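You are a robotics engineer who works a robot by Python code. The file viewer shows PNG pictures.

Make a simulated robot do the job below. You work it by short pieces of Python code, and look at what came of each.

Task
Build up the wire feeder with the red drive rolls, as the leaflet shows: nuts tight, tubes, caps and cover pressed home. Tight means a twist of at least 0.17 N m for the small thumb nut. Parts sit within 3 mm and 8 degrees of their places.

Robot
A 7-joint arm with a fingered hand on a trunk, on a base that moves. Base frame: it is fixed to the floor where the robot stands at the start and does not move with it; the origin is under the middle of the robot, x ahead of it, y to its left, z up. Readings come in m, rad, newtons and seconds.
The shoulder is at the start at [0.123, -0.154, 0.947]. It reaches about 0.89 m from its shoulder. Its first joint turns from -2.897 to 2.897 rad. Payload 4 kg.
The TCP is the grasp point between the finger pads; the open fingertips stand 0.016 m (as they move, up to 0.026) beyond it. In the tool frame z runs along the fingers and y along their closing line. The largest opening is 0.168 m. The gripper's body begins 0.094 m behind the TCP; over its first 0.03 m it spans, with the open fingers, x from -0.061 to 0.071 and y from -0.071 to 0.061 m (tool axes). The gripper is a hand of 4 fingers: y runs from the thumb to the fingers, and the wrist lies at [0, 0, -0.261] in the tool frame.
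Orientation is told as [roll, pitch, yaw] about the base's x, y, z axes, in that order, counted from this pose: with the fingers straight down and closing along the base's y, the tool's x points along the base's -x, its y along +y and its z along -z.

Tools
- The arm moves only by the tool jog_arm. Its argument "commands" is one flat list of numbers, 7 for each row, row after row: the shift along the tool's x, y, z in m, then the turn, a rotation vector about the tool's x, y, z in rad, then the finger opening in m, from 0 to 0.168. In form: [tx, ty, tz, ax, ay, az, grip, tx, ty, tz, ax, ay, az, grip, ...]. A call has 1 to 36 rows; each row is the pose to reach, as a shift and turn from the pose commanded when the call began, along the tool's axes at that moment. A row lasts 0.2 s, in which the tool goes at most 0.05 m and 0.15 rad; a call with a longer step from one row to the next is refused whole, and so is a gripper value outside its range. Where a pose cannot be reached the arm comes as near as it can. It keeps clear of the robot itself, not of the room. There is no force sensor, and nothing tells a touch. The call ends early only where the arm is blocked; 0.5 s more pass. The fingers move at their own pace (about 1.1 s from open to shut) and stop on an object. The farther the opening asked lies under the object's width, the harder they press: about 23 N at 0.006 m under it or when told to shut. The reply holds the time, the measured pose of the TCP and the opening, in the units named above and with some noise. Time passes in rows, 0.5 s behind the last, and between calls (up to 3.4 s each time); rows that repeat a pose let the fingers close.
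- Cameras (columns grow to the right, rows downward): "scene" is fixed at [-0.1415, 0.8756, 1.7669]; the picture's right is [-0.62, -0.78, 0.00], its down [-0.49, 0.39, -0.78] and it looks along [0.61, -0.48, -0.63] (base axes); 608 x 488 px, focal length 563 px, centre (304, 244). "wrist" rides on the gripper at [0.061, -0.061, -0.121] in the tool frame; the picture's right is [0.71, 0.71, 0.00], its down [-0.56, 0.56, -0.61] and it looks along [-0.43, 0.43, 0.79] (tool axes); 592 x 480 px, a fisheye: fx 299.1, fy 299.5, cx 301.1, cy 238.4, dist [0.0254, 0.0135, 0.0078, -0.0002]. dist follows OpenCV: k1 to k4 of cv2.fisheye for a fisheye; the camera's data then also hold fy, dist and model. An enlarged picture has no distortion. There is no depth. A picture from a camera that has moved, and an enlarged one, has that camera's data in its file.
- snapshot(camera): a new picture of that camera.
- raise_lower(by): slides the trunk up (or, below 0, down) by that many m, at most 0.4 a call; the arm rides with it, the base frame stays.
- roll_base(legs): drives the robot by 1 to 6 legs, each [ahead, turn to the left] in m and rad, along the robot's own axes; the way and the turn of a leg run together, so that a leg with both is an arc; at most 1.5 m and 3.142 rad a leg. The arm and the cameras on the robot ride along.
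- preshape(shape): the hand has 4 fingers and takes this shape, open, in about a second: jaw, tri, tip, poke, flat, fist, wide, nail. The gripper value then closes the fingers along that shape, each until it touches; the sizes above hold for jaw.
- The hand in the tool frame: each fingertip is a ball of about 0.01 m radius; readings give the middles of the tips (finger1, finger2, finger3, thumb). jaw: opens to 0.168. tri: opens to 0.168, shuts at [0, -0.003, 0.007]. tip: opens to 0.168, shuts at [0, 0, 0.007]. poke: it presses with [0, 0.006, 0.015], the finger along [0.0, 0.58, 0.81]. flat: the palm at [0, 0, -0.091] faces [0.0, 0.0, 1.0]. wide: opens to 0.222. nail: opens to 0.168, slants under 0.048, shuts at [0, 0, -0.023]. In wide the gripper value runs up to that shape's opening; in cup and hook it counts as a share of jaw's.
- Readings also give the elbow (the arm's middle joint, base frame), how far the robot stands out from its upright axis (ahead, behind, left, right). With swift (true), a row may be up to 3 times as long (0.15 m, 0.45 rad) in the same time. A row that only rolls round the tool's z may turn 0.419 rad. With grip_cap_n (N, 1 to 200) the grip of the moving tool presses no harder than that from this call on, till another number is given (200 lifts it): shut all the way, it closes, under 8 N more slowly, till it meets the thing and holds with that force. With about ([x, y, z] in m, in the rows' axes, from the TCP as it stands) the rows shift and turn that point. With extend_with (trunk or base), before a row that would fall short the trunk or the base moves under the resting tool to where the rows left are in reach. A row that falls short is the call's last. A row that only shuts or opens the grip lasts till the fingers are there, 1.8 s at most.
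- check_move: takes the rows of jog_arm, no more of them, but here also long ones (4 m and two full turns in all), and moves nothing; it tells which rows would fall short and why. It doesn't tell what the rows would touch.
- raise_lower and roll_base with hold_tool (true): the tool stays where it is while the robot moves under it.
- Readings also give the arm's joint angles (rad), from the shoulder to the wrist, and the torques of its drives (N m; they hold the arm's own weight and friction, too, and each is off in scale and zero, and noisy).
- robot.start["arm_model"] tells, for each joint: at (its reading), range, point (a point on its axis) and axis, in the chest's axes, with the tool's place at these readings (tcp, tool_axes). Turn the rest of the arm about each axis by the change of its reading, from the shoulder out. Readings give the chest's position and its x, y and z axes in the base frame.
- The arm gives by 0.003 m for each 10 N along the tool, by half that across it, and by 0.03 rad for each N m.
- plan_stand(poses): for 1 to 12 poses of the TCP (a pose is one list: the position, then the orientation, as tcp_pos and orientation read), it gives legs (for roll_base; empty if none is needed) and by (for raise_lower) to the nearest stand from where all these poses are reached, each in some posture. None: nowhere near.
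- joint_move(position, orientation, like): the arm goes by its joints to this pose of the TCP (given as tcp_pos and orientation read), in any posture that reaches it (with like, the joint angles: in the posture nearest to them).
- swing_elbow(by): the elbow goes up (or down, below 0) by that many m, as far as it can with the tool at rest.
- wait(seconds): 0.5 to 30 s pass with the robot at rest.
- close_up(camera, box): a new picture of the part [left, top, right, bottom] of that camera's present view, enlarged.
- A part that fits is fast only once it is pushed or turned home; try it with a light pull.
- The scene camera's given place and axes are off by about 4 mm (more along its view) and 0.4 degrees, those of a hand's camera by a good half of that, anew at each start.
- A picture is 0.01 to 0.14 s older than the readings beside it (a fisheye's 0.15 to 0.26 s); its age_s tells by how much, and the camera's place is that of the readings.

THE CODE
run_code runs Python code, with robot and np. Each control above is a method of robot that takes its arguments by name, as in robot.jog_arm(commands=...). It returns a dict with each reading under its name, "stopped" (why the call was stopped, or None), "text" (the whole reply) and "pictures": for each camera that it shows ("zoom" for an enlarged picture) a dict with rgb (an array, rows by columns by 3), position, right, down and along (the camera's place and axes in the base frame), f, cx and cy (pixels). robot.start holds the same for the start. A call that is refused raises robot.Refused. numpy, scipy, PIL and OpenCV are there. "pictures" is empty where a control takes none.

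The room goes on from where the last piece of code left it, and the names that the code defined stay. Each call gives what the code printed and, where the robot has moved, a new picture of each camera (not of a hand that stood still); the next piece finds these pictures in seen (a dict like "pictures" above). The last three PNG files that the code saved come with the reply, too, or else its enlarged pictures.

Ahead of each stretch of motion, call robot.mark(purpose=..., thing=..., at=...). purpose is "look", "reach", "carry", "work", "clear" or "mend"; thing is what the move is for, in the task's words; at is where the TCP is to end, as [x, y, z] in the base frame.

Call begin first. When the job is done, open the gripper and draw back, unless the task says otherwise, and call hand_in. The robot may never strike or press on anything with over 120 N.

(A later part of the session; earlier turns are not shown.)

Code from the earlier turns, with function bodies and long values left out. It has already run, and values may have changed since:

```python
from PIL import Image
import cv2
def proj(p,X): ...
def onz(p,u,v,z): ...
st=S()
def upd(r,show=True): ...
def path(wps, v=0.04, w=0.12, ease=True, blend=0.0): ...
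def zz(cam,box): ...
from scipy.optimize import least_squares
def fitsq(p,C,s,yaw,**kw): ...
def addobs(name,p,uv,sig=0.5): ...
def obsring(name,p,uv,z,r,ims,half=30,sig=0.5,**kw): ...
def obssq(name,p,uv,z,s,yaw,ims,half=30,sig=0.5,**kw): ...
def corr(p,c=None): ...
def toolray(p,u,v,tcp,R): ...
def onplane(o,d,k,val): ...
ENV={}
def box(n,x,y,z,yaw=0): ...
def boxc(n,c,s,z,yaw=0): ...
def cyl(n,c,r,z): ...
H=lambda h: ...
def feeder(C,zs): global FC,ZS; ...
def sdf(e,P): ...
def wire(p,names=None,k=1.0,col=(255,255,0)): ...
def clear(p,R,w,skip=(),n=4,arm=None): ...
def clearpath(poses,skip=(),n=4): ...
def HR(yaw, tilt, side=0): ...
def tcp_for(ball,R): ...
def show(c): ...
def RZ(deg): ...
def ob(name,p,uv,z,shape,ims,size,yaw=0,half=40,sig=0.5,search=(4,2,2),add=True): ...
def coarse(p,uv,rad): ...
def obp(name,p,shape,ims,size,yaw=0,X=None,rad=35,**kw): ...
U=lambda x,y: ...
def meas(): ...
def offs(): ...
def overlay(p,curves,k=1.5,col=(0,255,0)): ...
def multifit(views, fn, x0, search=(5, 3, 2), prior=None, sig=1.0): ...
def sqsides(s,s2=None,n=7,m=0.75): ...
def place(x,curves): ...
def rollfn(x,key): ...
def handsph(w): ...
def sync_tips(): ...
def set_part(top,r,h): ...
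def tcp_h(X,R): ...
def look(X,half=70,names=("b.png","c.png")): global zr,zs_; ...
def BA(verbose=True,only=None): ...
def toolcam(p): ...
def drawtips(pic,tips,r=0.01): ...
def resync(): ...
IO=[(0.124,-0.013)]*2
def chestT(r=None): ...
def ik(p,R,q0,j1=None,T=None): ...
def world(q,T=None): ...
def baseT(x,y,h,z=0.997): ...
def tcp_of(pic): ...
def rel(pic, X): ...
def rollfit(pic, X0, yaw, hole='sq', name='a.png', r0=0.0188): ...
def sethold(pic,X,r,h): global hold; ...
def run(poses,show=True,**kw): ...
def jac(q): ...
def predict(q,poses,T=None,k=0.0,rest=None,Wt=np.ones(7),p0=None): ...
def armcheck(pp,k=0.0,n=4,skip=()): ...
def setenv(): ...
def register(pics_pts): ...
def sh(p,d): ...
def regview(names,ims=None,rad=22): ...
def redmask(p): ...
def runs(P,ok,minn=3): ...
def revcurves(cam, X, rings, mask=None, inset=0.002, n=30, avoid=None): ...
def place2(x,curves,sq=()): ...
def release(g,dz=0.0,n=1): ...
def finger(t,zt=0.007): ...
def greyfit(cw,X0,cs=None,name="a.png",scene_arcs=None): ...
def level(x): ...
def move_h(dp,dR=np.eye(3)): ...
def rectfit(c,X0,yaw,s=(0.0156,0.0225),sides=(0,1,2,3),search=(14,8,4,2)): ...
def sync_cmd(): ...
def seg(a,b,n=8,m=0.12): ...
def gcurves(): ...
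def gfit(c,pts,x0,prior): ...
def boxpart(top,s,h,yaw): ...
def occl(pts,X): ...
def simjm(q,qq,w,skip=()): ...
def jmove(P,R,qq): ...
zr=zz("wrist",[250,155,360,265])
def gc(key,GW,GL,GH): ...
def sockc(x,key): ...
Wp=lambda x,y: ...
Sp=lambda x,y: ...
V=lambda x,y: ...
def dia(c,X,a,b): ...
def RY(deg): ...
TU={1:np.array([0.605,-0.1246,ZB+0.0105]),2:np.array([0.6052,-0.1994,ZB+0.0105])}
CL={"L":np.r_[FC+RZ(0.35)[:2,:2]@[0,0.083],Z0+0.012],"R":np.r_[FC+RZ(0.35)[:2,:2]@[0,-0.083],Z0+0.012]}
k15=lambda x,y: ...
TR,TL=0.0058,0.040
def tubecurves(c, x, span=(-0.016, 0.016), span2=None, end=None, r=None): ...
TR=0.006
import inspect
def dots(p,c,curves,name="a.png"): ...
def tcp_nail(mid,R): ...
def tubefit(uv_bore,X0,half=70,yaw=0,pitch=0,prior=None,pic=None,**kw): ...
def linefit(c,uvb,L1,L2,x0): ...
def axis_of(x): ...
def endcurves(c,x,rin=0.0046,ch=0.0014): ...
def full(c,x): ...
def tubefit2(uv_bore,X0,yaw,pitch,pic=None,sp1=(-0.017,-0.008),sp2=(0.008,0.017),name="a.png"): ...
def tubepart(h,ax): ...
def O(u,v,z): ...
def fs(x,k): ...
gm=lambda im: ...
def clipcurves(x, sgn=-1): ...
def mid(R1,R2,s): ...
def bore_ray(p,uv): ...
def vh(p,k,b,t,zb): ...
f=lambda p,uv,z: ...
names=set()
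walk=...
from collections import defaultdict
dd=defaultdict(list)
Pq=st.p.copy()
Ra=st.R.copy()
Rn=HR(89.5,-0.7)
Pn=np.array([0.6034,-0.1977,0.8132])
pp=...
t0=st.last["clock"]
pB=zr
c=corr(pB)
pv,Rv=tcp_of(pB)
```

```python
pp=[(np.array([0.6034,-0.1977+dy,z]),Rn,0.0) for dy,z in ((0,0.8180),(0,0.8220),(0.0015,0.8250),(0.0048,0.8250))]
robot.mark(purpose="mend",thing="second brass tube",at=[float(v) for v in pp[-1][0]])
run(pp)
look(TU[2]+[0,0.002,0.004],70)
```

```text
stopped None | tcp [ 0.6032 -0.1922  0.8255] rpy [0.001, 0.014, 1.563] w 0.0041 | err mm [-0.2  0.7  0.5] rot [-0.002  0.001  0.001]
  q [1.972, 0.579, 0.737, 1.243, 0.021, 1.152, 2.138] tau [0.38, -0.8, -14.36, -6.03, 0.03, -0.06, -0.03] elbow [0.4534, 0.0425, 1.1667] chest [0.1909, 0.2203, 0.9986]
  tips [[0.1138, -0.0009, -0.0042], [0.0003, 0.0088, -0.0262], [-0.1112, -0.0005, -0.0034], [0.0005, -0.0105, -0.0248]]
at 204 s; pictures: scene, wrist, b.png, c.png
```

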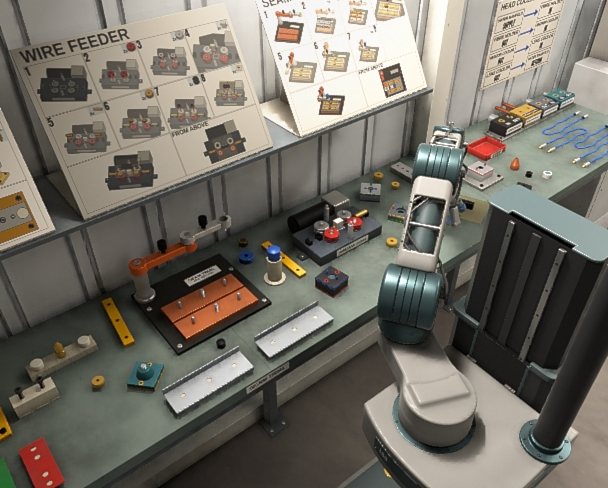

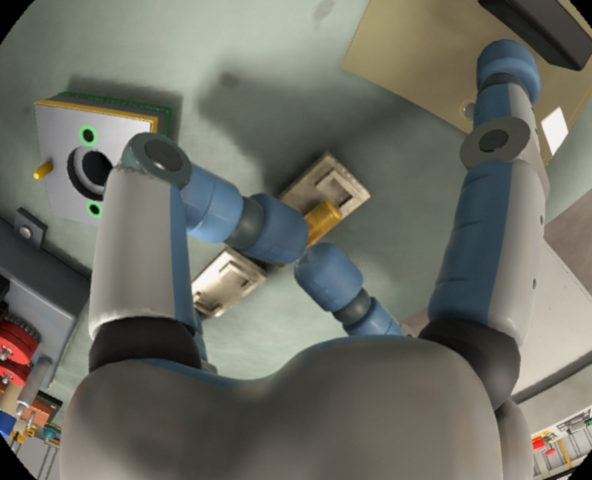

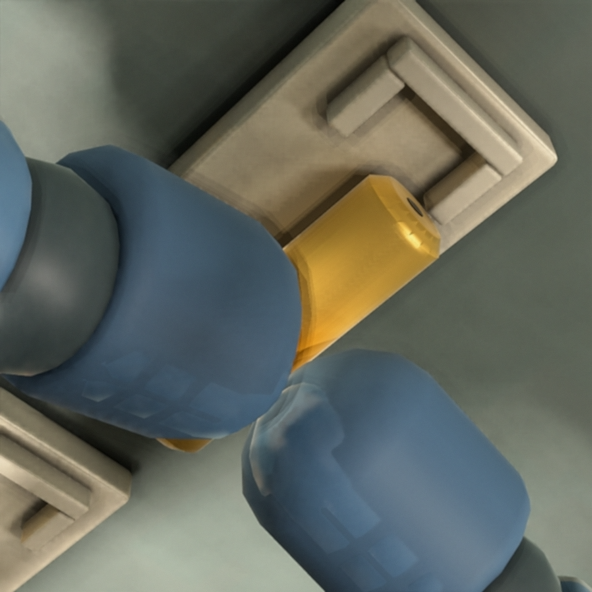

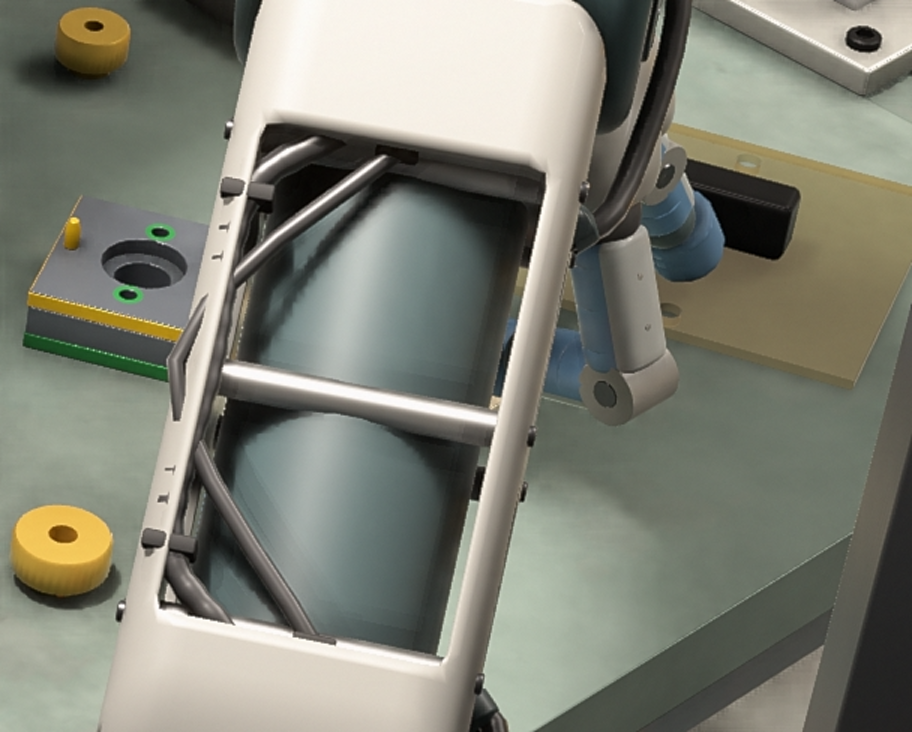

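```python
p=zr; c=corr(p); pv,Rv=tcp_of(p); print(pv)
print("corner",onz(c,556,159,0.8243),"wall",onz(c,405,88,0.8281),onz(c,478,154,0.8281))
for z in (0.8303,0.834,0.838,0.842): print(z,onz(c,416,208,z))
for x0 in (np.r_[0.600,-0.188,0.833,0,0.1],np.r_[0.602,-0.19,0.838,0,0.15]):
    x,f=linefit(c,(416,208),[(284,248),(370,177)],[(293,372),(437,259)],x0); print(x,np.round(f,1))
def res(x):
    cur=tubecurves(c,x,span=(-0.02,0.02)); r=list(proj(c,cur[2]).mean(0)-(416,208)); A=[proj(c,cur[0]),proj(c,cur[1])]
    for q in [(284,248),(370,177),(293,372),(437,259)]:
        ds=[]
        for a in A:
            t=(a[-1]-a[0]); t/=np.linalg.norm(t); ds.append((np.array(q)-a[0])@[-t[1],t[0]])
        r.append(min(ds,key=abs))
    ax=axis_of(x); v=c["position"]-x[:3]; v=v-(v@ax)*ax; v/=np.linalg.norm(v); n=np.cross(ax,v); t2=np.linspace(-1.5,1.5,200)
    F=proj(c,x[:3]+(TL/2-0.0014)*ax+TR*(np.outer(np.cos(t2),v)+np.outer(np.sin(t2),n)))
    for q in [(172,448),(190,452)]: r.append(np.linalg.norm(F-q,axis=1).min())
    return np.array(r)
so=least_squares(res,x,x_scale=[1e-3,1e-3,1e-3,0.05,0.05]); x=so.x; print(x,np.round(so.fun,1),Rv.T@(x[:3]-pv),x[:3]-0.02*axis_of(x),x[:3]+0.02*axis_of(x))
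dots(p,c,tubecurves(c,x,span=(-0.02,0.02))+[full(c,x)[-1]])
p2=zz("wrist",[262,190,352,280]); Image.fromarray(cv2.resize(p2["rgb"],None,fx=1.5,fy=1.5,interpolation=cv2.INTER_CUBIC)).save("b.png")
```

```text
[ 0.6037 -0.1926  0.8252]
corner [ 0.5909 -0.2256  0.8243] wall [ 0.6115 -0.2203  0.8281] [ 0.5998 -0.2207  0.8281]
0.8303 [ 0.6007 -0.2121  0.8303]
0.834 [ 0.6027 -0.2133  0.834 ]
0.838 [ 0.6049 -0.2146  0.838 ]
0.842 [ 0.607  -0.2159  0.842 ]
[ 0.6011 -0.1917  0.8309 -0.0736  0.1288] [-0. -0. -0.  0. -0.  0.]
[ 0.6011 -0.1917  0.8309 -0.0736  0.1288] [-0. -0. -0.  0. -0.  0.]
[ 0.6021 -0.1921  0.8327 -0.1207  0.2016] [-0.1  0.3 -1.  -0.   0.1  0.4  0.6  0.6] [-0.0004  0.0017 -0.0075] [ 0.5997 -0.2115  0.8287] [ 0.6045 -0.1726  0.8367]
at 204 s; pictures: a.png, b.png
```

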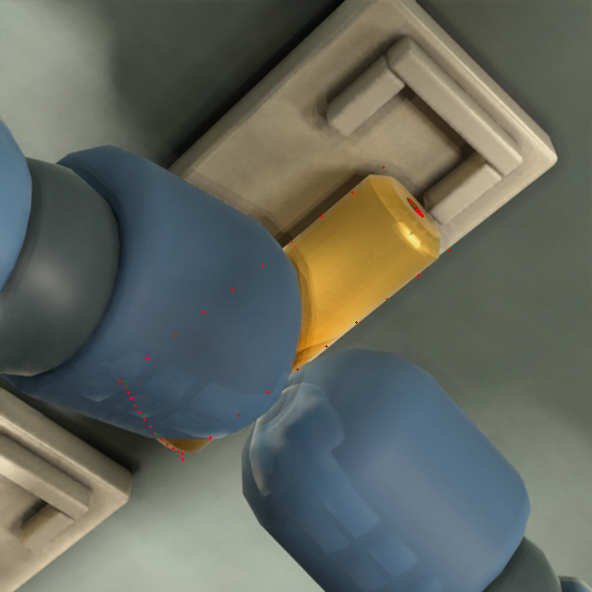

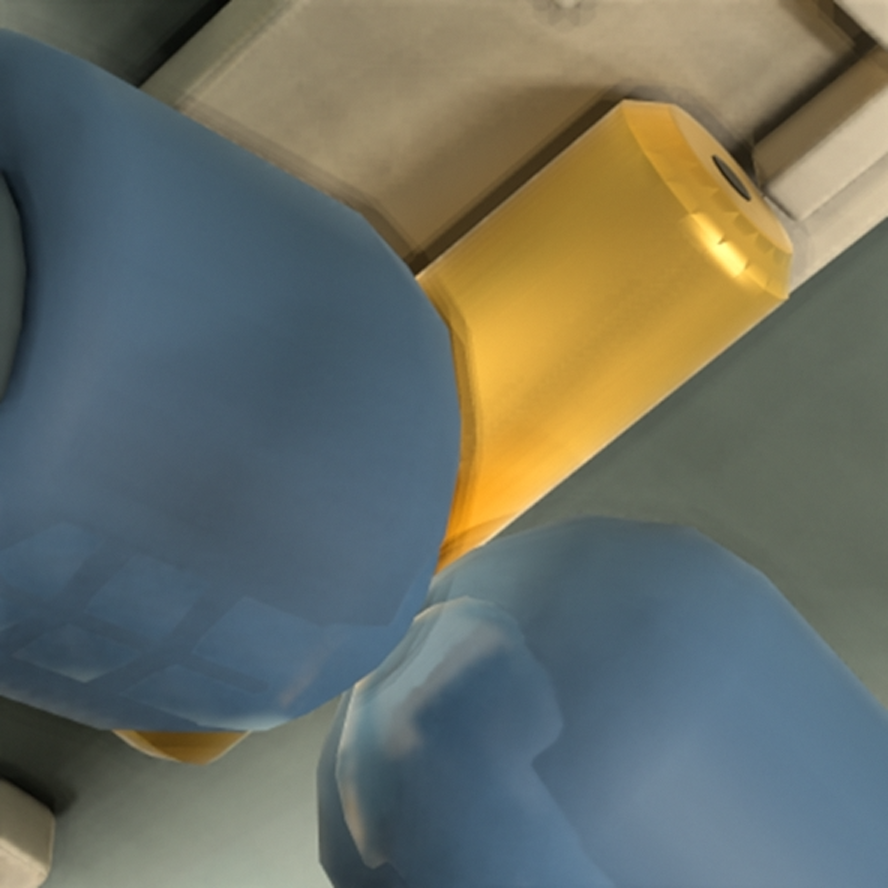

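```python
pp=[(np.array([x_,-0.194,z]),Rn,g_) for x_,z,g_ in ((0.6015,0.8248,0.024),(0.6008,0.8215,0.024),(0.6008,0.8185,0.024))]
robot.mark(purpose="mend",thing="second brass tube",at=[float(v) for v in pp[-1][0]])
run(pp)
look(TU[2]+[0,0.004,0.002],70)
```

```text
stopped None | tcp [ 0.6008 -0.1939  0.8175] rpy [0.001, 0.014, 1.561] w 0.0242 | err mm [ 0.   0.1 -1. ] rot [-0.002  0.001 -0.001]
  q [1.969, 0.59, 0.744, 1.258, 0.021, 1.129, 2.133] tau [0.06, 0.07, -16.44, -6.81, 0.13, -0.14, -0.07] elbow [0.4539, 0.0436, 1.1654] chest [0.1911, 0.2201, 0.9985]
  tips [[0.1241, -0.0004, -0.0126], [0.0013, 0.0224, -0.0234], [-0.1242, 0.0003, -0.0128], [0.0007, -0.0201, -0.0238]]
at 205 s; pictures: scene, wrist, b.png, c.png
```

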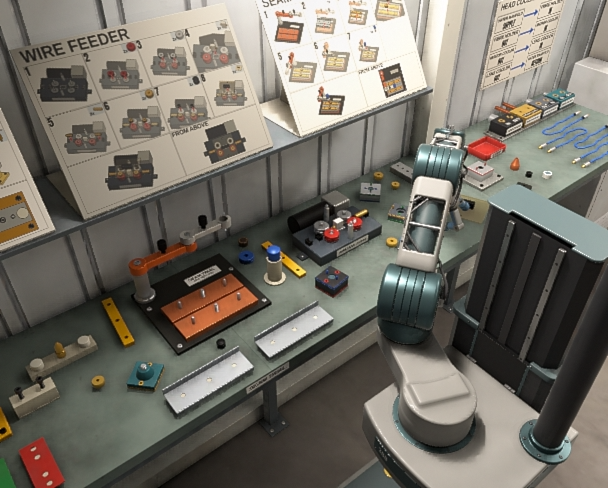

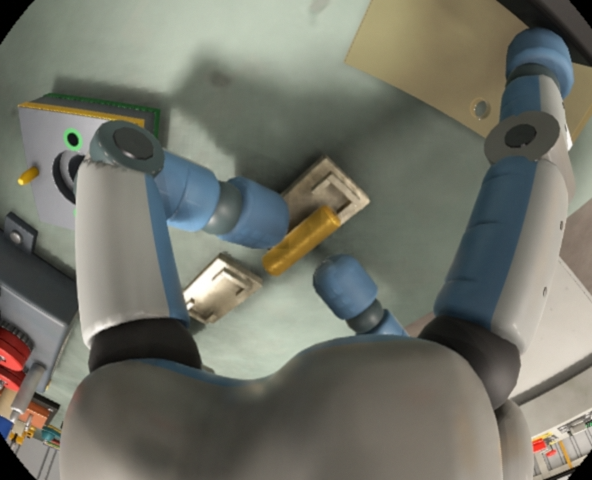

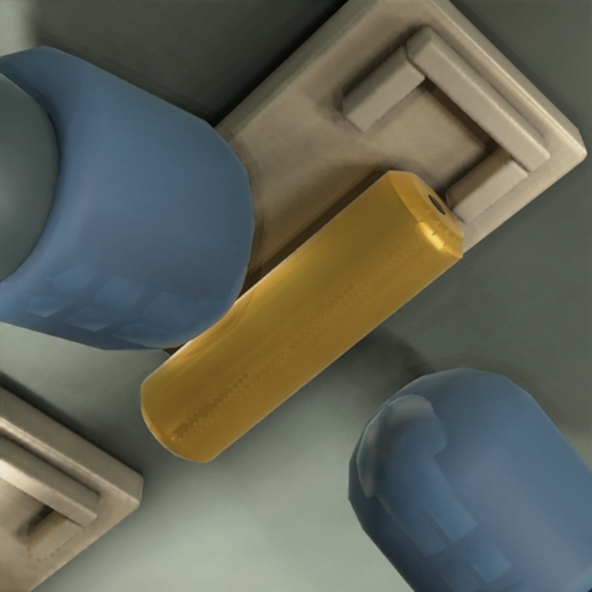

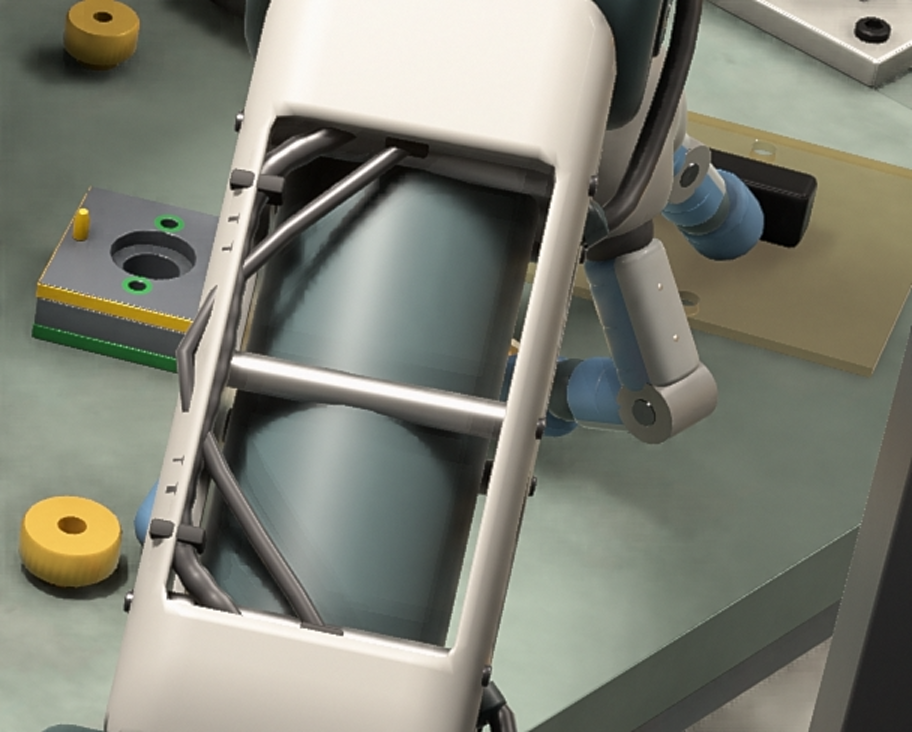

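```python
p=zr; c=corr(p); pv,Rv=tcp_of(p); print(pv,st.p-pv)
print("corner",onz(c,586,153,0.8243),"wall",onz(c,427,76,0.8281),"bore",onz(c,438,205,0.8303))
x0=np.r_[0.6,-0.19,0.8325,-0.06,0.12]
B=np.ravel(onz(c,438,205,0.8300)); x0[:3]=B+0.02*axis_of(x0)
x,er=multifit([(c,0,1.0)],lambda x,k: tubecurves(c,x,span=(-0.017,0.002),span2=(-0.017,0.017))+[tubecurves(c,x,span=(-0.017,0.017))[1],full(c,x)[-1]],x0,search=(12,6,3,2),prior=[0,0,300,1,1]); print(x,er,x[:3]-0.02*axis_of(x),x[:3]+0.02*axis_of(x))
dots(p,c,full(c,x))
```

```text
[ 0.6008 -0.1928  0.8177] [ 0.     -0.0012  0.0008]
corner [ 0.5904 -0.2256  0.8243] wall [ 0.6113 -0.2207  0.8281] bore [ 0.6002 -0.2122  0.8303]
[ 0.6019 -0.1923  0.8335 -0.0737  0.1609] 0.11958506760821881 [ 0.6004 -0.212   0.8303] [ 0.6033 -0.1726  0.8367]
at 205 s; pictures: a.png
```

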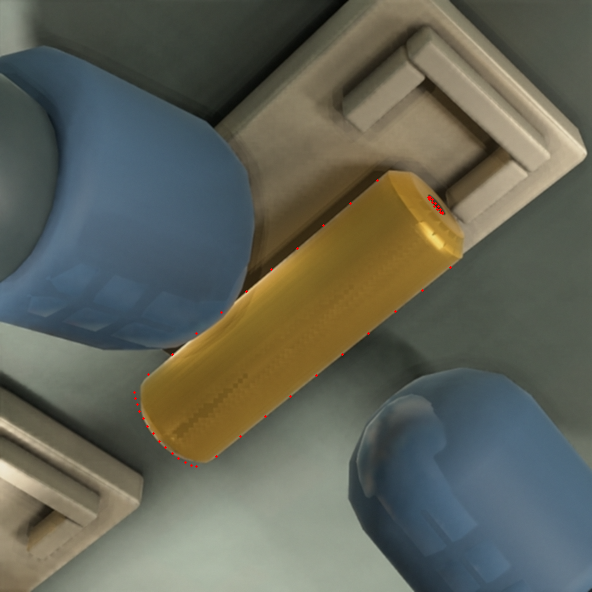

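```python
XT=np.array([0.6018,-0.1930,0.8326]); Rg=HR(80,-2.5)
P=np.array([0.6016,-0.1942,0.866]); Ra=st.R.copy()
robot.mark(purpose="mend",thing="second brass tube",at=[float(v) for v in P])
run([(np.array([0.601,-0.194,0.828]),Ra,0.026),(np.array([0.6013,-0.194,0.850]),mid(Ra,Rg,0.5),0.026),(P,Rg,0.026)],show=False,grip_cap_n=3)
r=robot.preshape(shape="tip"); st.g=0.168; st.tip=None; st.idle=IO; upd(r)
look(XT,50)
```

```text
stopped None | tcp [ 0.6009 -0.1938  0.8659] rpy [0.0, 0.047, 1.396] w 0.1654 | err mm [-0.7  0.4 -0.1] rot [-0.003  0.001 -0.   ]
  q [1.951, 0.586, 0.677, 1.203, 0.096, 1.225, 2.244] tau [0.52, -0.31, -16.06, -7.29, 0.05, -0.12, -0.02] elbow [0.4546, 0.0587, 1.1808] chest [0.1911, 0.2201, 0.9985]
  tips [[0.1241, -0.0004, -0.0126], [0.0001, 0.0891, 0.0084], [-0.1242, 0.0003, -0.0128], [-0.0003, -0.0911, 0.0064]]
at 207 s; pictures: scene, wrist, b.png, c.png
```

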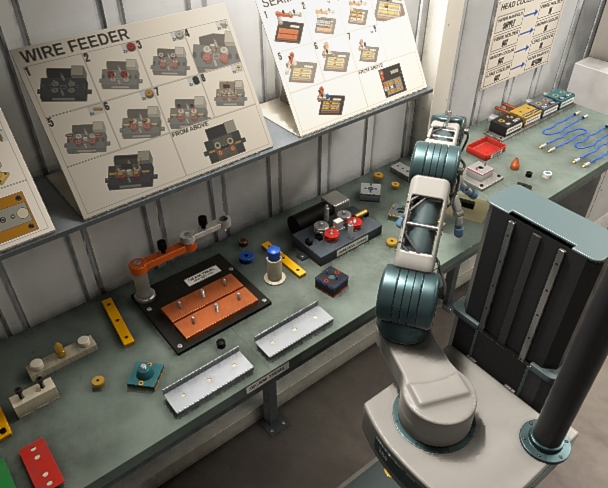

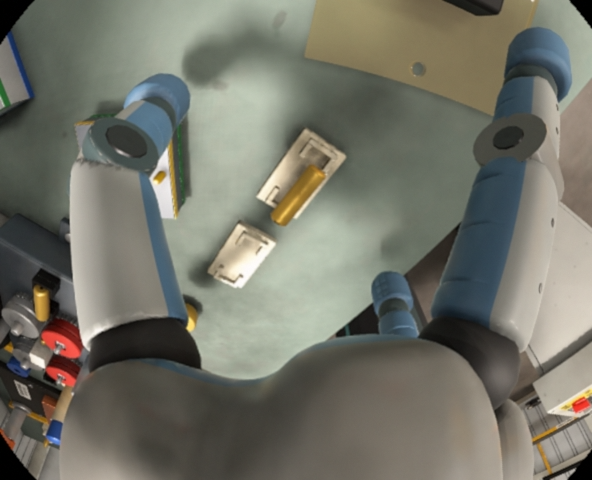

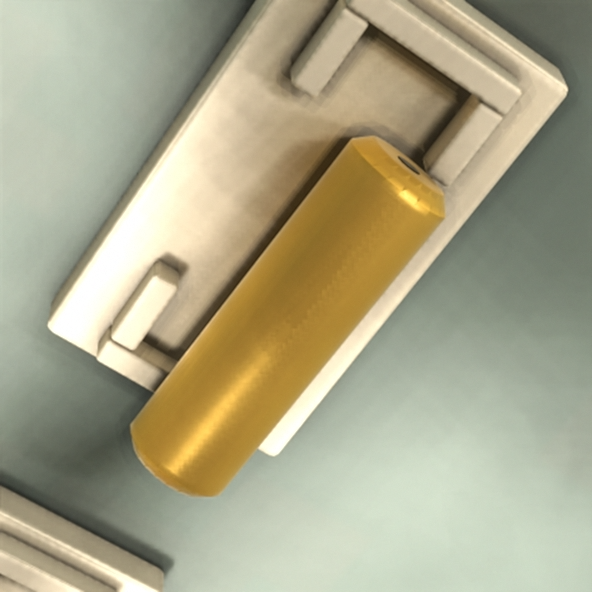

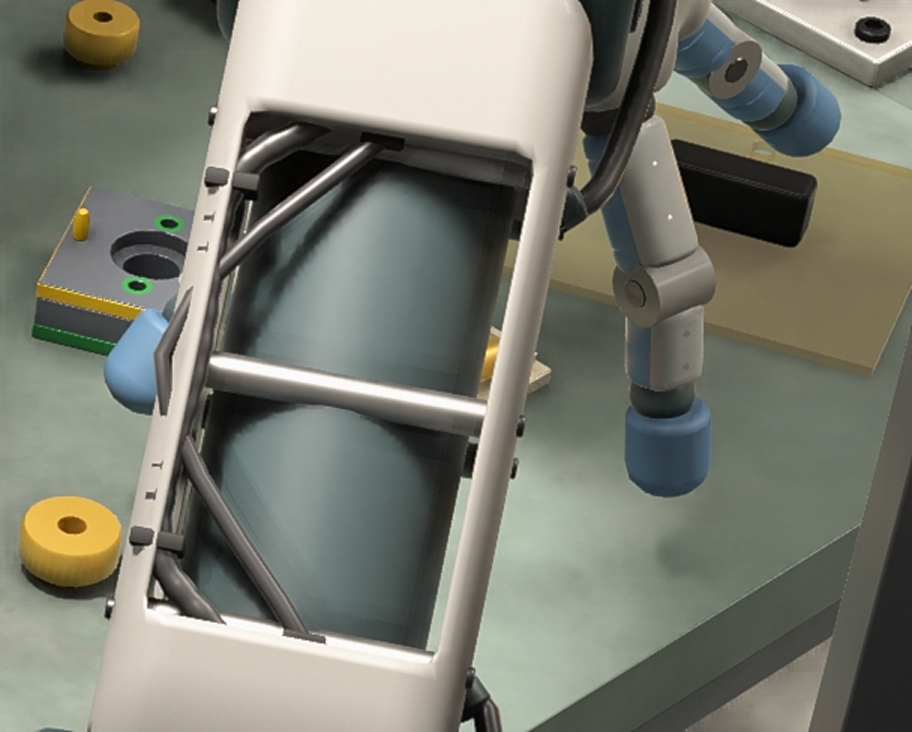

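```python
p=zr; c=corr(p); pv,Rv=tcp_of(p); dv=st.p-pv; print(pv,dv)
print("corner",onz(c,567,88,0.8243),onz(c,48,327,0.8243),onz(c,271,456,0.8243),"block",onz(c,177,283,0.8281),onz(c,157,275,0.8281),"bore",onz(c,410,165,0.8303))
x0=np.r_[0.6,-0.19,0.8325,-0.06,0.115]
B=np.ravel(onz(c,410,165,0.8303)); x0[:3]=B+0.02*axis_of(x0)
x,er=multifit([(c,0,1.0)],lambda x,k: full(c,x),x0,search=(12,6,3,2),prior=[0,0,3000,1,300]); print(x,er,x[:3]-0.02*axis_of(x),x[:3]+0.02*axis_of(x),x[:3]+dv)
dots(p,c,full(c,x))
```

```text
[ 0.6017 -0.1928  0.8642] [-0.0001 -0.0014  0.0018]
corner [ 0.5904 -0.2242  0.8243] [ 0.6191 -0.1726  0.8243] [ 0.5901 -0.1726  0.8243] block [ 0.6115 -0.1863  0.8281] [ 0.6137 -0.1859  0.8281] bore [ 0.6003 -0.2107  0.8303]
[ 0.6013 -0.1904  0.8323 -0.048   0.1153] 0.3013765134272129 [ 0.6004 -0.2103  0.83  ] [ 0.6023 -0.1706  0.8346] [ 0.6012 -0.1919  0.8342]
at 207 s; pictures: a.png
```

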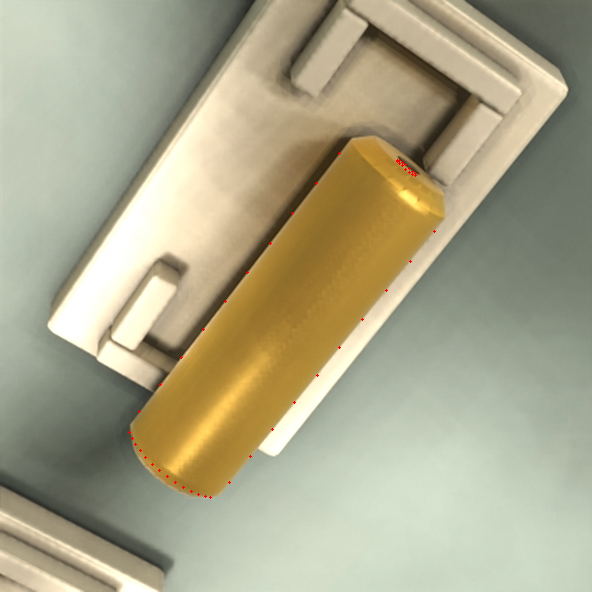

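```python
XT=np.array([0.6005,-0.1912,0.8326]); Rg=HR(80.7,-2.5); Pg=tcp_for([0.6005,-0.1935,0.8357],Rg)
pp=path([(Pg+[0,0,0.017],Rg,0.03,0.0016),(Pg+[0,0,0.010],Rg,0.02,0.006),(Pg,Rg,0.02,0.006)])
print([(float(np.round(p[2],4)),round(float(g),3)) for p,R,g in pp]); print(show(clearpath(pp,("tube2",),5)))
pp=pp+[(Pg,Rg,0.02)]+[(Pg,Rg,0.0)]*3
robot.mark(purpose="mend",thing="second brass tube",at=[float(v) for v in Pg])
t0=st.last["clock"]; run(pp,grip_cap_n=3); print(len(pp),st.last["clock"]-t0)
look(st.p+st.R@[0,0,0.01],60)
```

```text
[(0.8652, 0.151), (0.8637, 0.118), (0.8622, 0.084), (0.8606, 0.051), (0.8574, 0.027), (0.8515, 0.02), (0.8456, 0.02), (0.8427, 0.02)]
tray2/thumb 1.4 bench/f2 5.8 yg/thumb 14.8 nutA/idle3 15.2 coverh/idle1 22.4
stopped None | tcp [ 0.6016 -0.1936  0.8425] rpy [-0.003, 0.048, 1.407] w 0.0105 | err mm [ 1.1 -0.4 -0.2] rot [-0.005 -0.002 -0.001]
  q [1.936, 0.613, 0.7, 1.244, 0.077, 1.161, 2.244] tau [0.92, 0.05, -15.91, -6.91, 0.22, 0.0, 0.05] elbow [0.4532, 0.0561, 1.175] chest [0.1912, 0.2201, 0.9985]
  tips [[0.1137, 0.0007, -0.0041], [-0.0002, 0.0108, 0.0074], [-0.1147, 0.0002, -0.0049], [-0.0003, -0.0198, 0.0073]]
12 4.099999999999994
at 211 s; pictures: scene, wrist, b.png, c.png
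```

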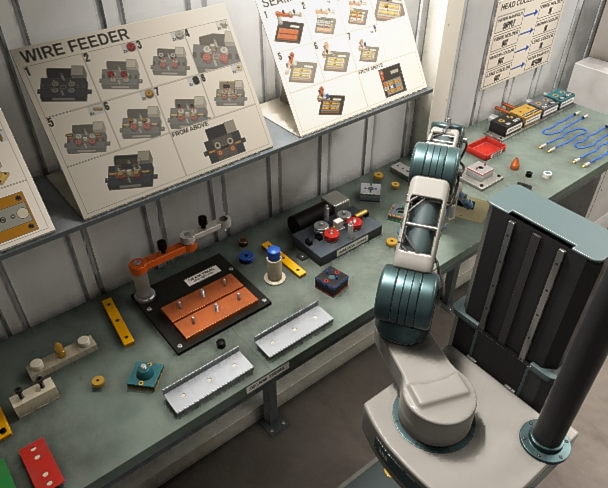

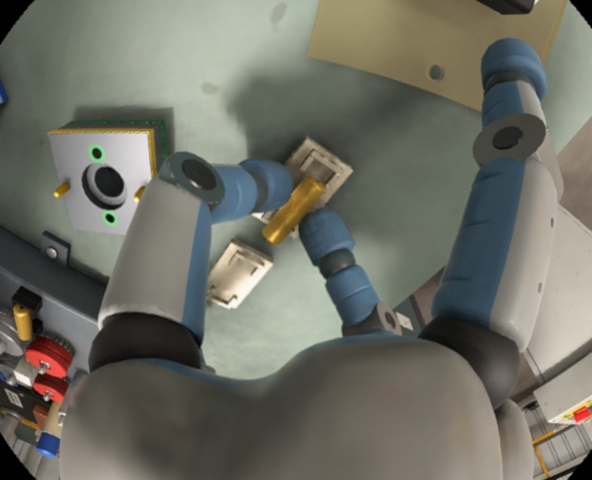

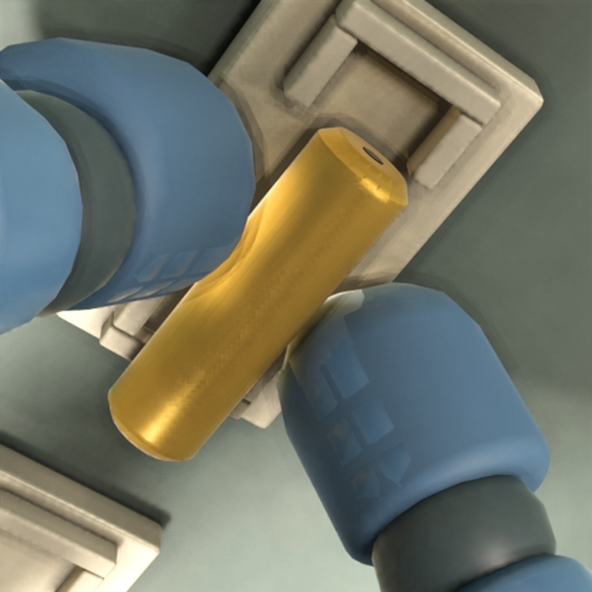

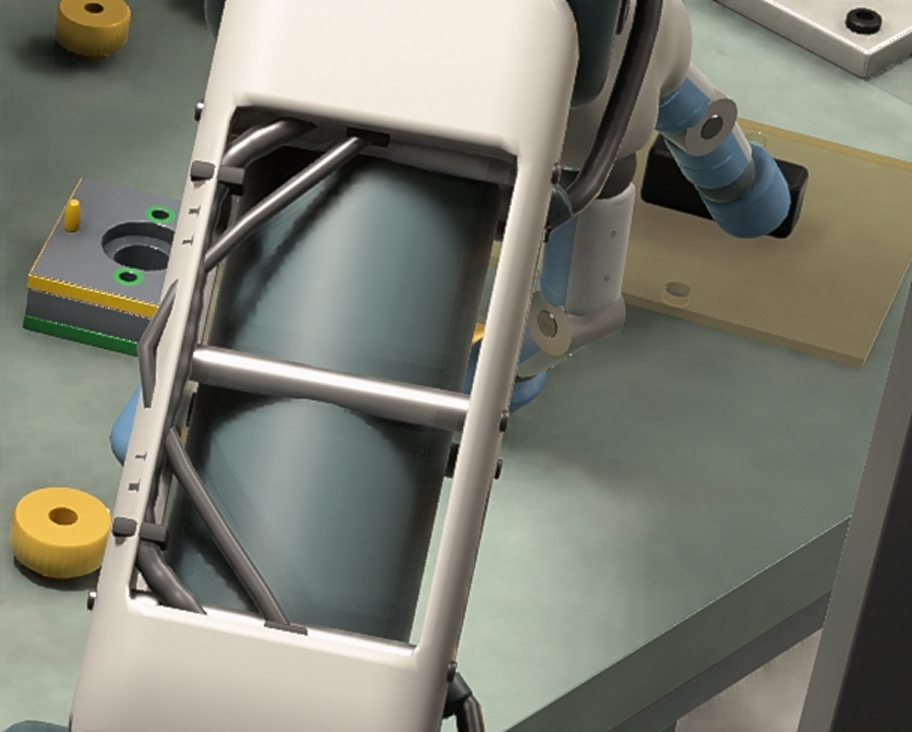

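```python
Pg=st.p+[0.0012,0,0.0013]
robot.mark(purpose="mend",thing="second brass tube",at=[float(v) for v in Pg])
run([(Pg,Rg,0.0)]*3)
look(st.p+st.R@[0,0,0.01],60)
```

```text
stopped None | tcp [ 0.6012 -0.1929  0.843 ] rpy [0.002, 0.046, 1.405] w 0.0097 | err mm [-0.5  0.3 -1. ] rot [-0.002  0.002 -0.004]
  q [1.937, 0.609, 0.703, 1.237, 0.084, 1.168, 2.244] tau [-0.86, -1.52, -17.1, -8.37, -0.18, -0.51, -0.05] elbow [0.4528, 0.0533, 1.1742] chest [0.191, 0.2201, 0.9985]
  tips [[0.1158, -0.0002, -0.0064], [-0.0001, 0.0114, 0.0066], [-0.1105, 0.0005, -0.003], [0.0004, -0.0167, 0.0063]]
at 212 s; pictures: scene, wrist, b.png, c.png
```

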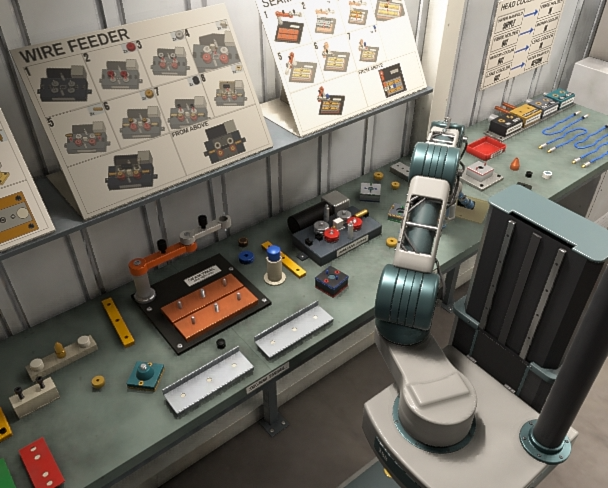

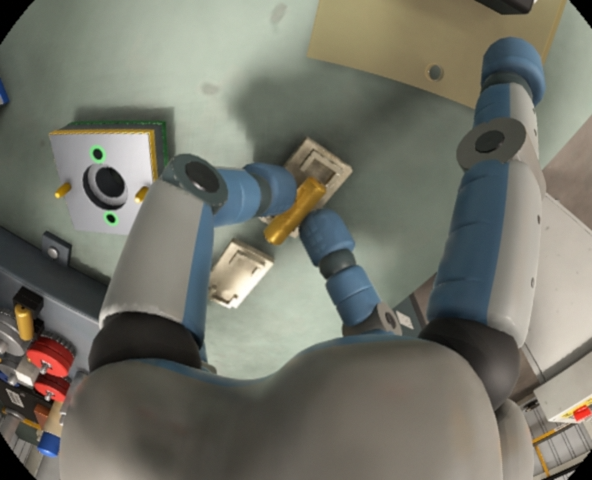

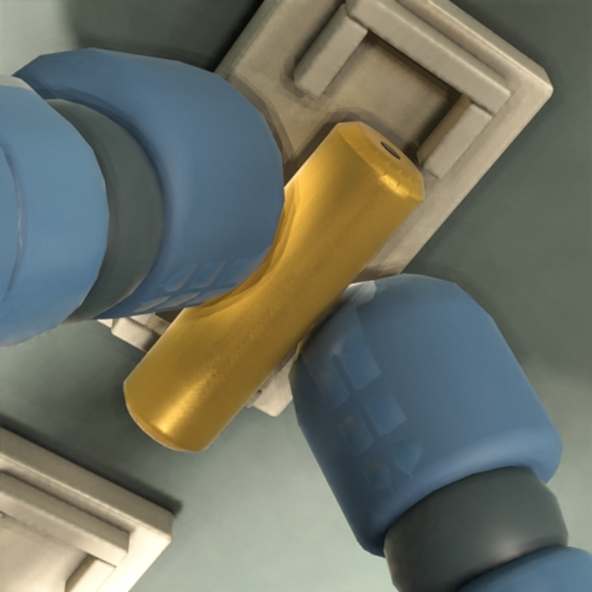

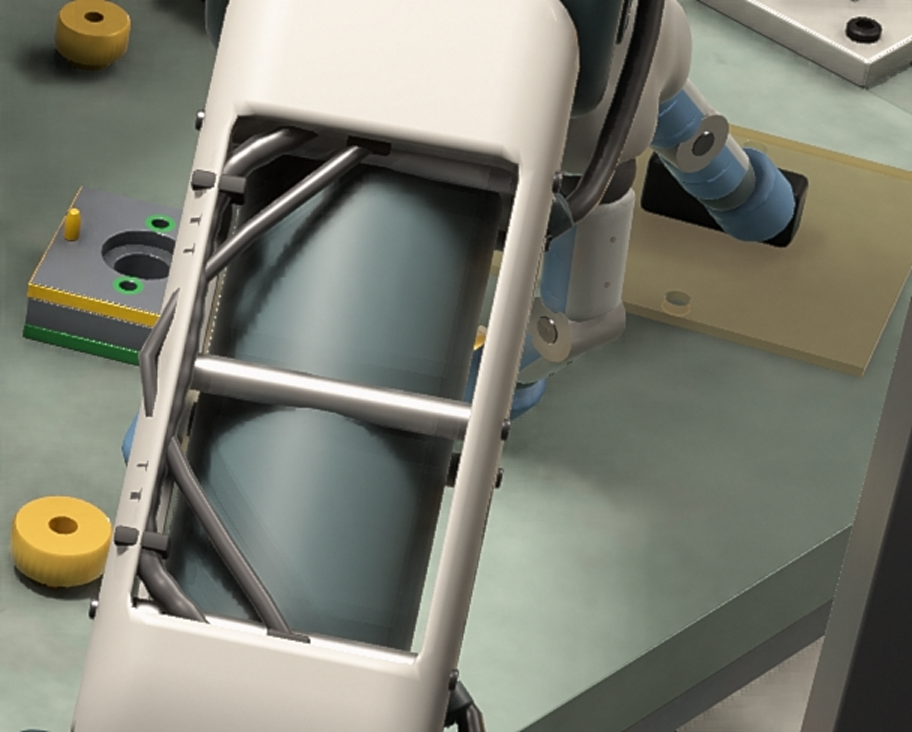

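```python
pB=zr; hB=bore_ray(pB,(391,150)); print(hB)
pp=[(Pg+[0,0,d],Rg,0.0) for d in (0.0008,0.0016,0.003,0.0055,0.008)]
robot.mark(purpose="carry",thing="second brass tube",at=[float(v) for v in pp[-1][0]])
run(pp)
look(st.p+st.R@[0,0,0.01],60)
```

```text
[0.0139 0.     0.0238]
stopped None | tcp [ 0.6011 -0.1914  0.8505] rpy [0.0, 0.046, 1.406] w 0.0102 | err mm [-0.6  1.8 -1.5] rot [-0.002  0.    -0.002]
  q [1.937, 0.607, 0.691, 1.229, 0.086, 1.185, 2.243] tau [1.09, -0.66, -15.97, -7.87, 0.17, -0.02, -0.08] elbow [0.452, 0.0558, 1.1757] chest [0.1911, 0.2201, 0.9985]
  tips [[0.1158, -0.0002, -0.0064], [0.0, 0.0095, 0.0073], [-0.1105, 0.0005, -0.003], [0.0004, -0.0167, 0.0063]]
at 213 s; pictures: scene, wrist, b.png, c.png
```

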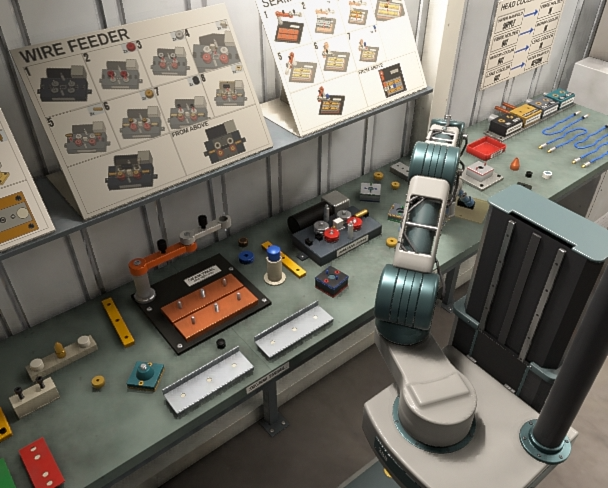

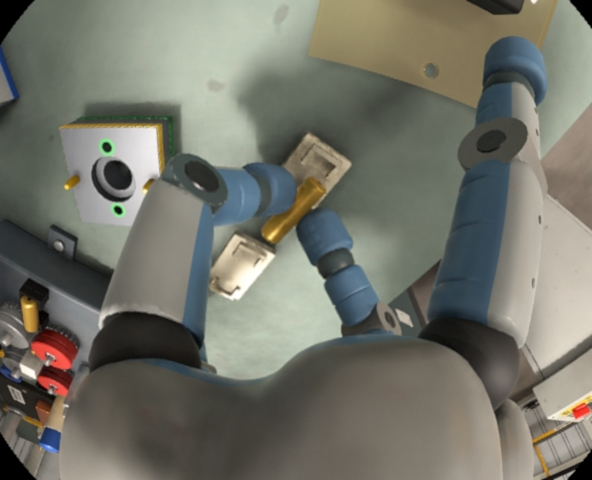

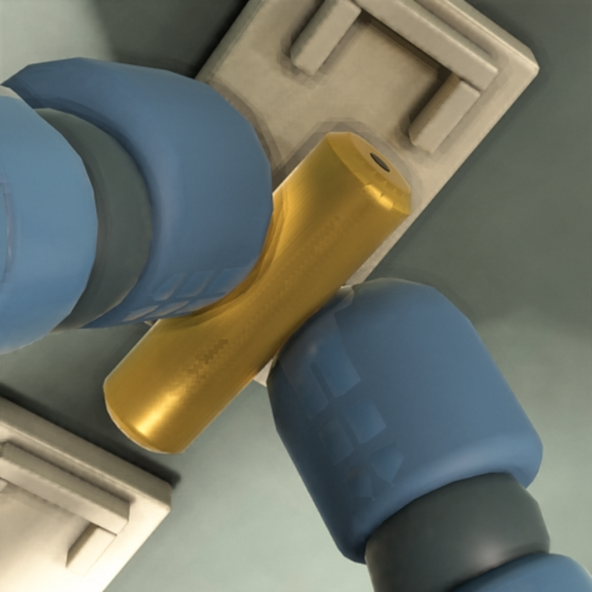

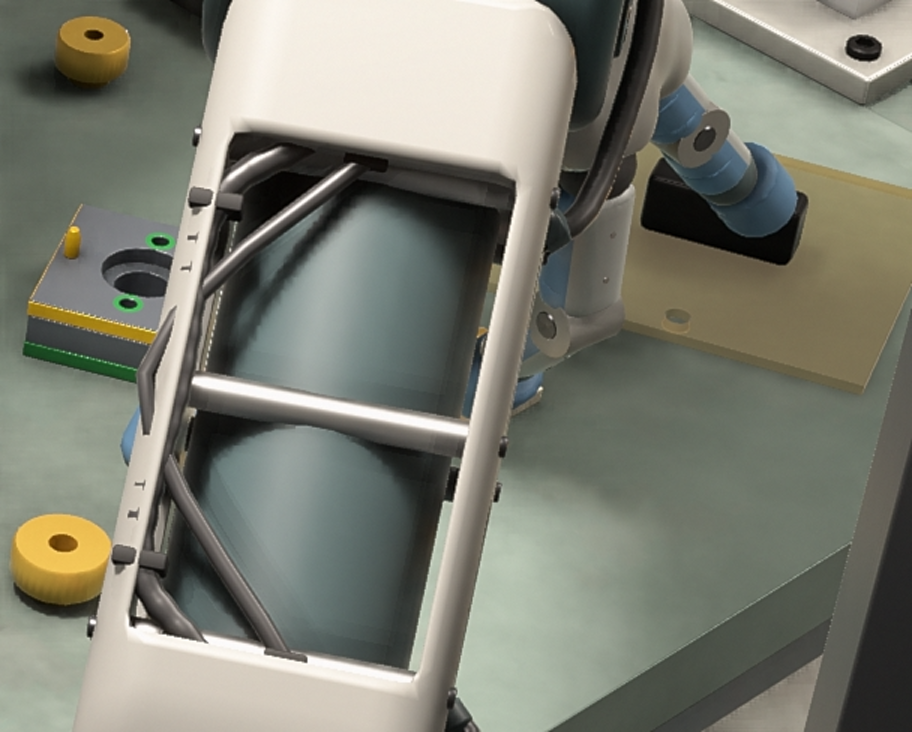

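```python
def heldfit(p,uvb,ymid,yaw,pitch,name):
    c=corr(p); pv,Rv=tcp_of(p); x=np.r_[pv+Rv@[0,ymid,0.01],yaw,pitch]
    ax=axis_of(x); B=np.ravel(onz(c,*uvb,(x[:3]-0.02*ax)[2])); x[:3]=B+0.02*ax
    fn=lambda x,k: tubecurves(c,x,span=(-0.017,-0.011))+[tubecurves(c,x,span=(0.008,0.017))[1],tubecurves(c,x,span=(0.014,0.018))[0],full(c,x)[-1]]
    x,er=multifit([(c,0,1.0)],fn,x,search=(14,8,4,2),prior=[0,0,300,1,1]); dots(p,c,fn(x,0),name)
    h=Rv.T@(x[:3]-pv); a=Rv.T@axis_of(x); o=Rv.T@(c["position"]-pv)
    s=-h[0]/a[0]; hp=h+s*a; k=(ymid-o[1])/(hp[1]-o[1])
    print(np.round(x,4),round(er,2),"centre",h,"axis",a,"at pinch",hp,"scaled to ymid",o+(hp-o)*k,o+(h-o)*k); return x,h,a
r1=heldfit(pB,(391,150),-0.0027,-0.05,0.115,"a.png"); r2=heldfit(zr,(379,161),-0.0036,-0.08,0.08,"b.png")
```

```text
[ 0.6039 -0.1919  0.8321 -0.0774  0.1478] 0.2 centre [-0.0028 -0.0024  0.0102] axis [-0.9777  0.0876 -0.191 ] at pinch [ 0.     -0.0027  0.0108] scaled to ymid [ 0.     -0.0027  0.0107] [-0.0028 -0.0024  0.0102]
[ 0.606  -0.192   0.8424 -0.1003  0.082 ] 0.17 centre [-0.0025 -0.0037  0.0093] axis [-0.9897  0.0648 -0.1279] at pinch [ 0.     -0.0039  0.0096] scaled to ymid [-0.0003 -0.0036  0.0103] [-0.0028 -0.0034  0.0099]
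at 213 s; pictures: a.png, b.png
```

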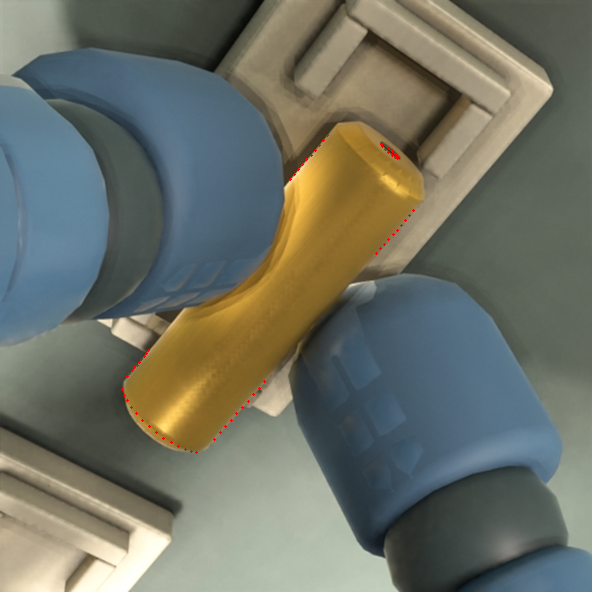

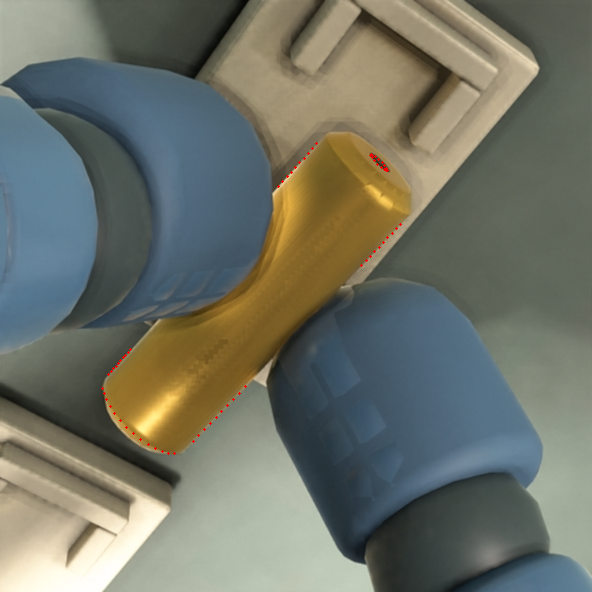

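```python
bx=[246,156,356,266]
pa=zz("wrist",bx); r=robot.wait(seconds=0.5); upd(r); pb=zz("wrist",bx)
ga=pa["rgb"].astype(float); gb=pb["rgb"].astype(float)
Image.fromarray(np.dstack([pa["rgb"][:,:,0],pb["rgb"][:,:,0],pb["rgb"][:,:,0]])).save("a.png")
def brass(p):
    a=p["rgb"].astype(float); m=((a[:,:,0]-a[:,:,2])>0.5*a[:,:,0])&(a[:,:,0]>70); return m
for p in (pa,pb):
    m=brass(p); yy,xx=np.nonzero(m); s=xx*0.68-yy*0.73
    print(m.sum(),[ (round(xx[k].mean(),2),round(yy[k].mean(),2)) for k in (s>np.percentile(s,85),s<np.percentile(s,15))])
```

```text
stopped None | tcp [ 0.6007 -0.1917  0.8504] rpy [0.0, 0.046, 1.405] w 0.0102 | err mm [-1.   1.5 -1.6] rot [-0.002  0.    -0.003]
  q [1.937, 0.607, 0.691, 1.229, 0.086, 1.185, 2.243] tau [0.44, -0.34, -16.26, -7.35, 0.1, -0.09, -0.03] elbow [0.452, 0.0558, 1.1757] chest [0.1911, 0.2201, 0.9985]
  tips [[0.1158, -0.0002, -0.0064], [0.0, 0.0095, 0.0073], [-0.1105, 0.0005, -0.003], [0.0004, -0.0167, 0.0063]]
41934 [(np.float64(374.94), np.float64(171.58)), (np.float64(140.36), np.float64(424.27))]
42034 [(np.float64(374.67), np.float64(171.63)), (np.float64(140.52), np.float64(424.11))]
at 214 s; pictures: scene, wrist, a.png
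```

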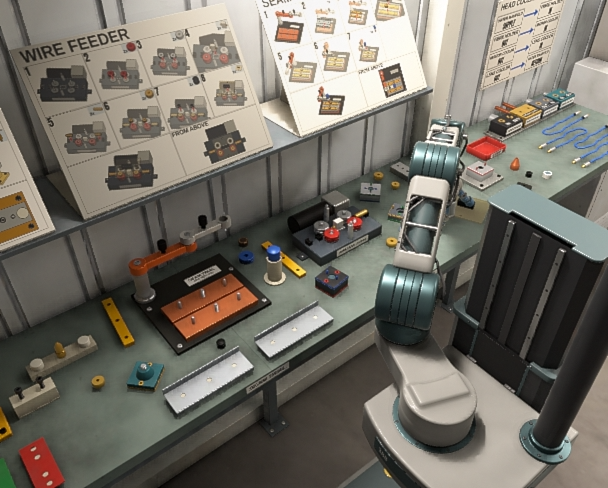

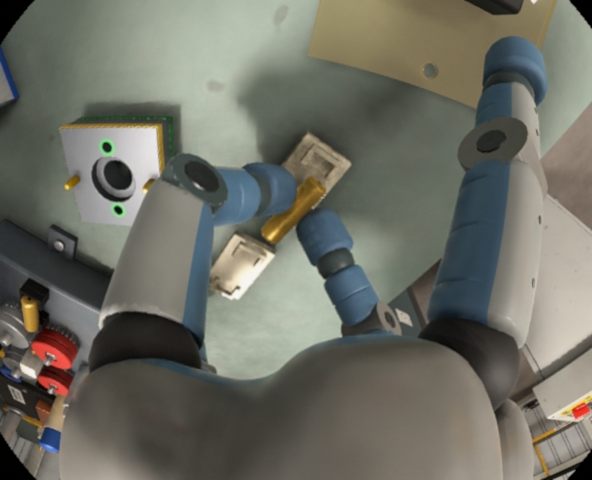

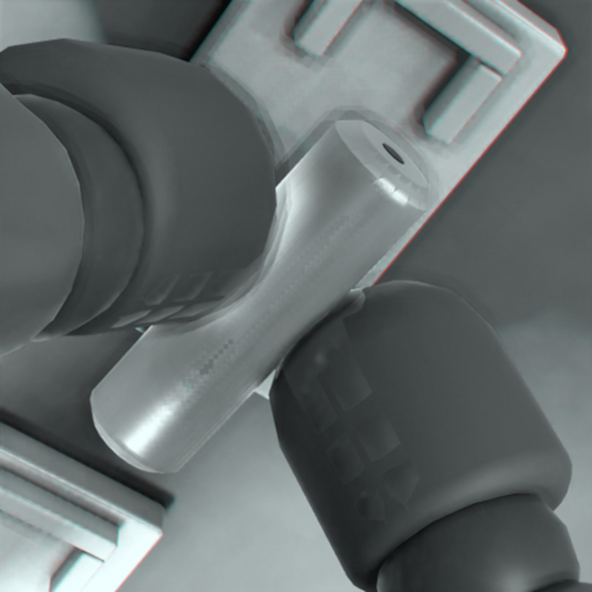

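```python
hold=np.array([-0.0027,-0.0035,0.0098]); axT=np.array([-0.988,0.07,-0.14]); axT/=np.linalg.norm(axT); tubepart(hold,axT); st.held=0.012
ENV.pop("tube2",None)
for yaw in (85,83.5,82):
  for tl in (-8,-9.5):
    Rp=RY(-14.5)@RZ(0.35)@HR(yaw,tl); Pp=tcp_h(CL["L"]+[0,0,0.001],Rp); o=[]
    for idl,w in (([(0.114,-0.005),(0.1105,-0.003)],0.012),(IO,0.019)):
        st.idle=idl; o.append(show([c for c in clear(Pp,Rp,w,("clipi1","clipo1"),5) if c[2]!="part"][:3]))
    print(yaw,tl,np.round(Rp@axT,3),o)
```

```text
85 -8 [0.01  1.    0.004] ['block/f2 -0.3 D2/idle1 1.6', 'torch/idle3 -1.8 block/f2 -1.2 torch2/idle3 0.2']
85 -9.5 [ 0.017  1.    -0.021] ['block/f2 -0.3 D2/idle1 4.7', 'torch/idle3 -1.3 block/f2 -1.1 torch2/idle3 0.7']
83.5 -8 [0.036 0.999 0.01 ] ['block/f2 -0.3 D2/idle1 1.3 rollP1/thumb 6.6', 'block/f2 -1.2 torch/idle3 0.8 torch2/idle3 2.8']
83.5 -9.5 [ 0.042  0.999 -0.015] ['block/f2 -0.3 D2/idle1 4.3 rollP1/thumb 6.8', 'block/f2 -1.1 torch/idle3 1.3 torch2/idle3 3.3']
82 -8 [0.061 0.998 0.017] ['block/f2 -0.3 D2/idle1 1.5 rollP1/thumb 6.2', 'block/f2 -1.1 torch/idle3 3.5 rollP1/thumb 5.5']
82 -9.5 [ 0.068  0.998 -0.008] ['block/f2 -0.3 D2/idle1 4.5 rollP1/thumb 6.4', 'block/f2 -1.1 torch/idle3 4.1 rollP1/thumb 5.6']
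at 214 s; pictures: none, as the robot has not moved
```

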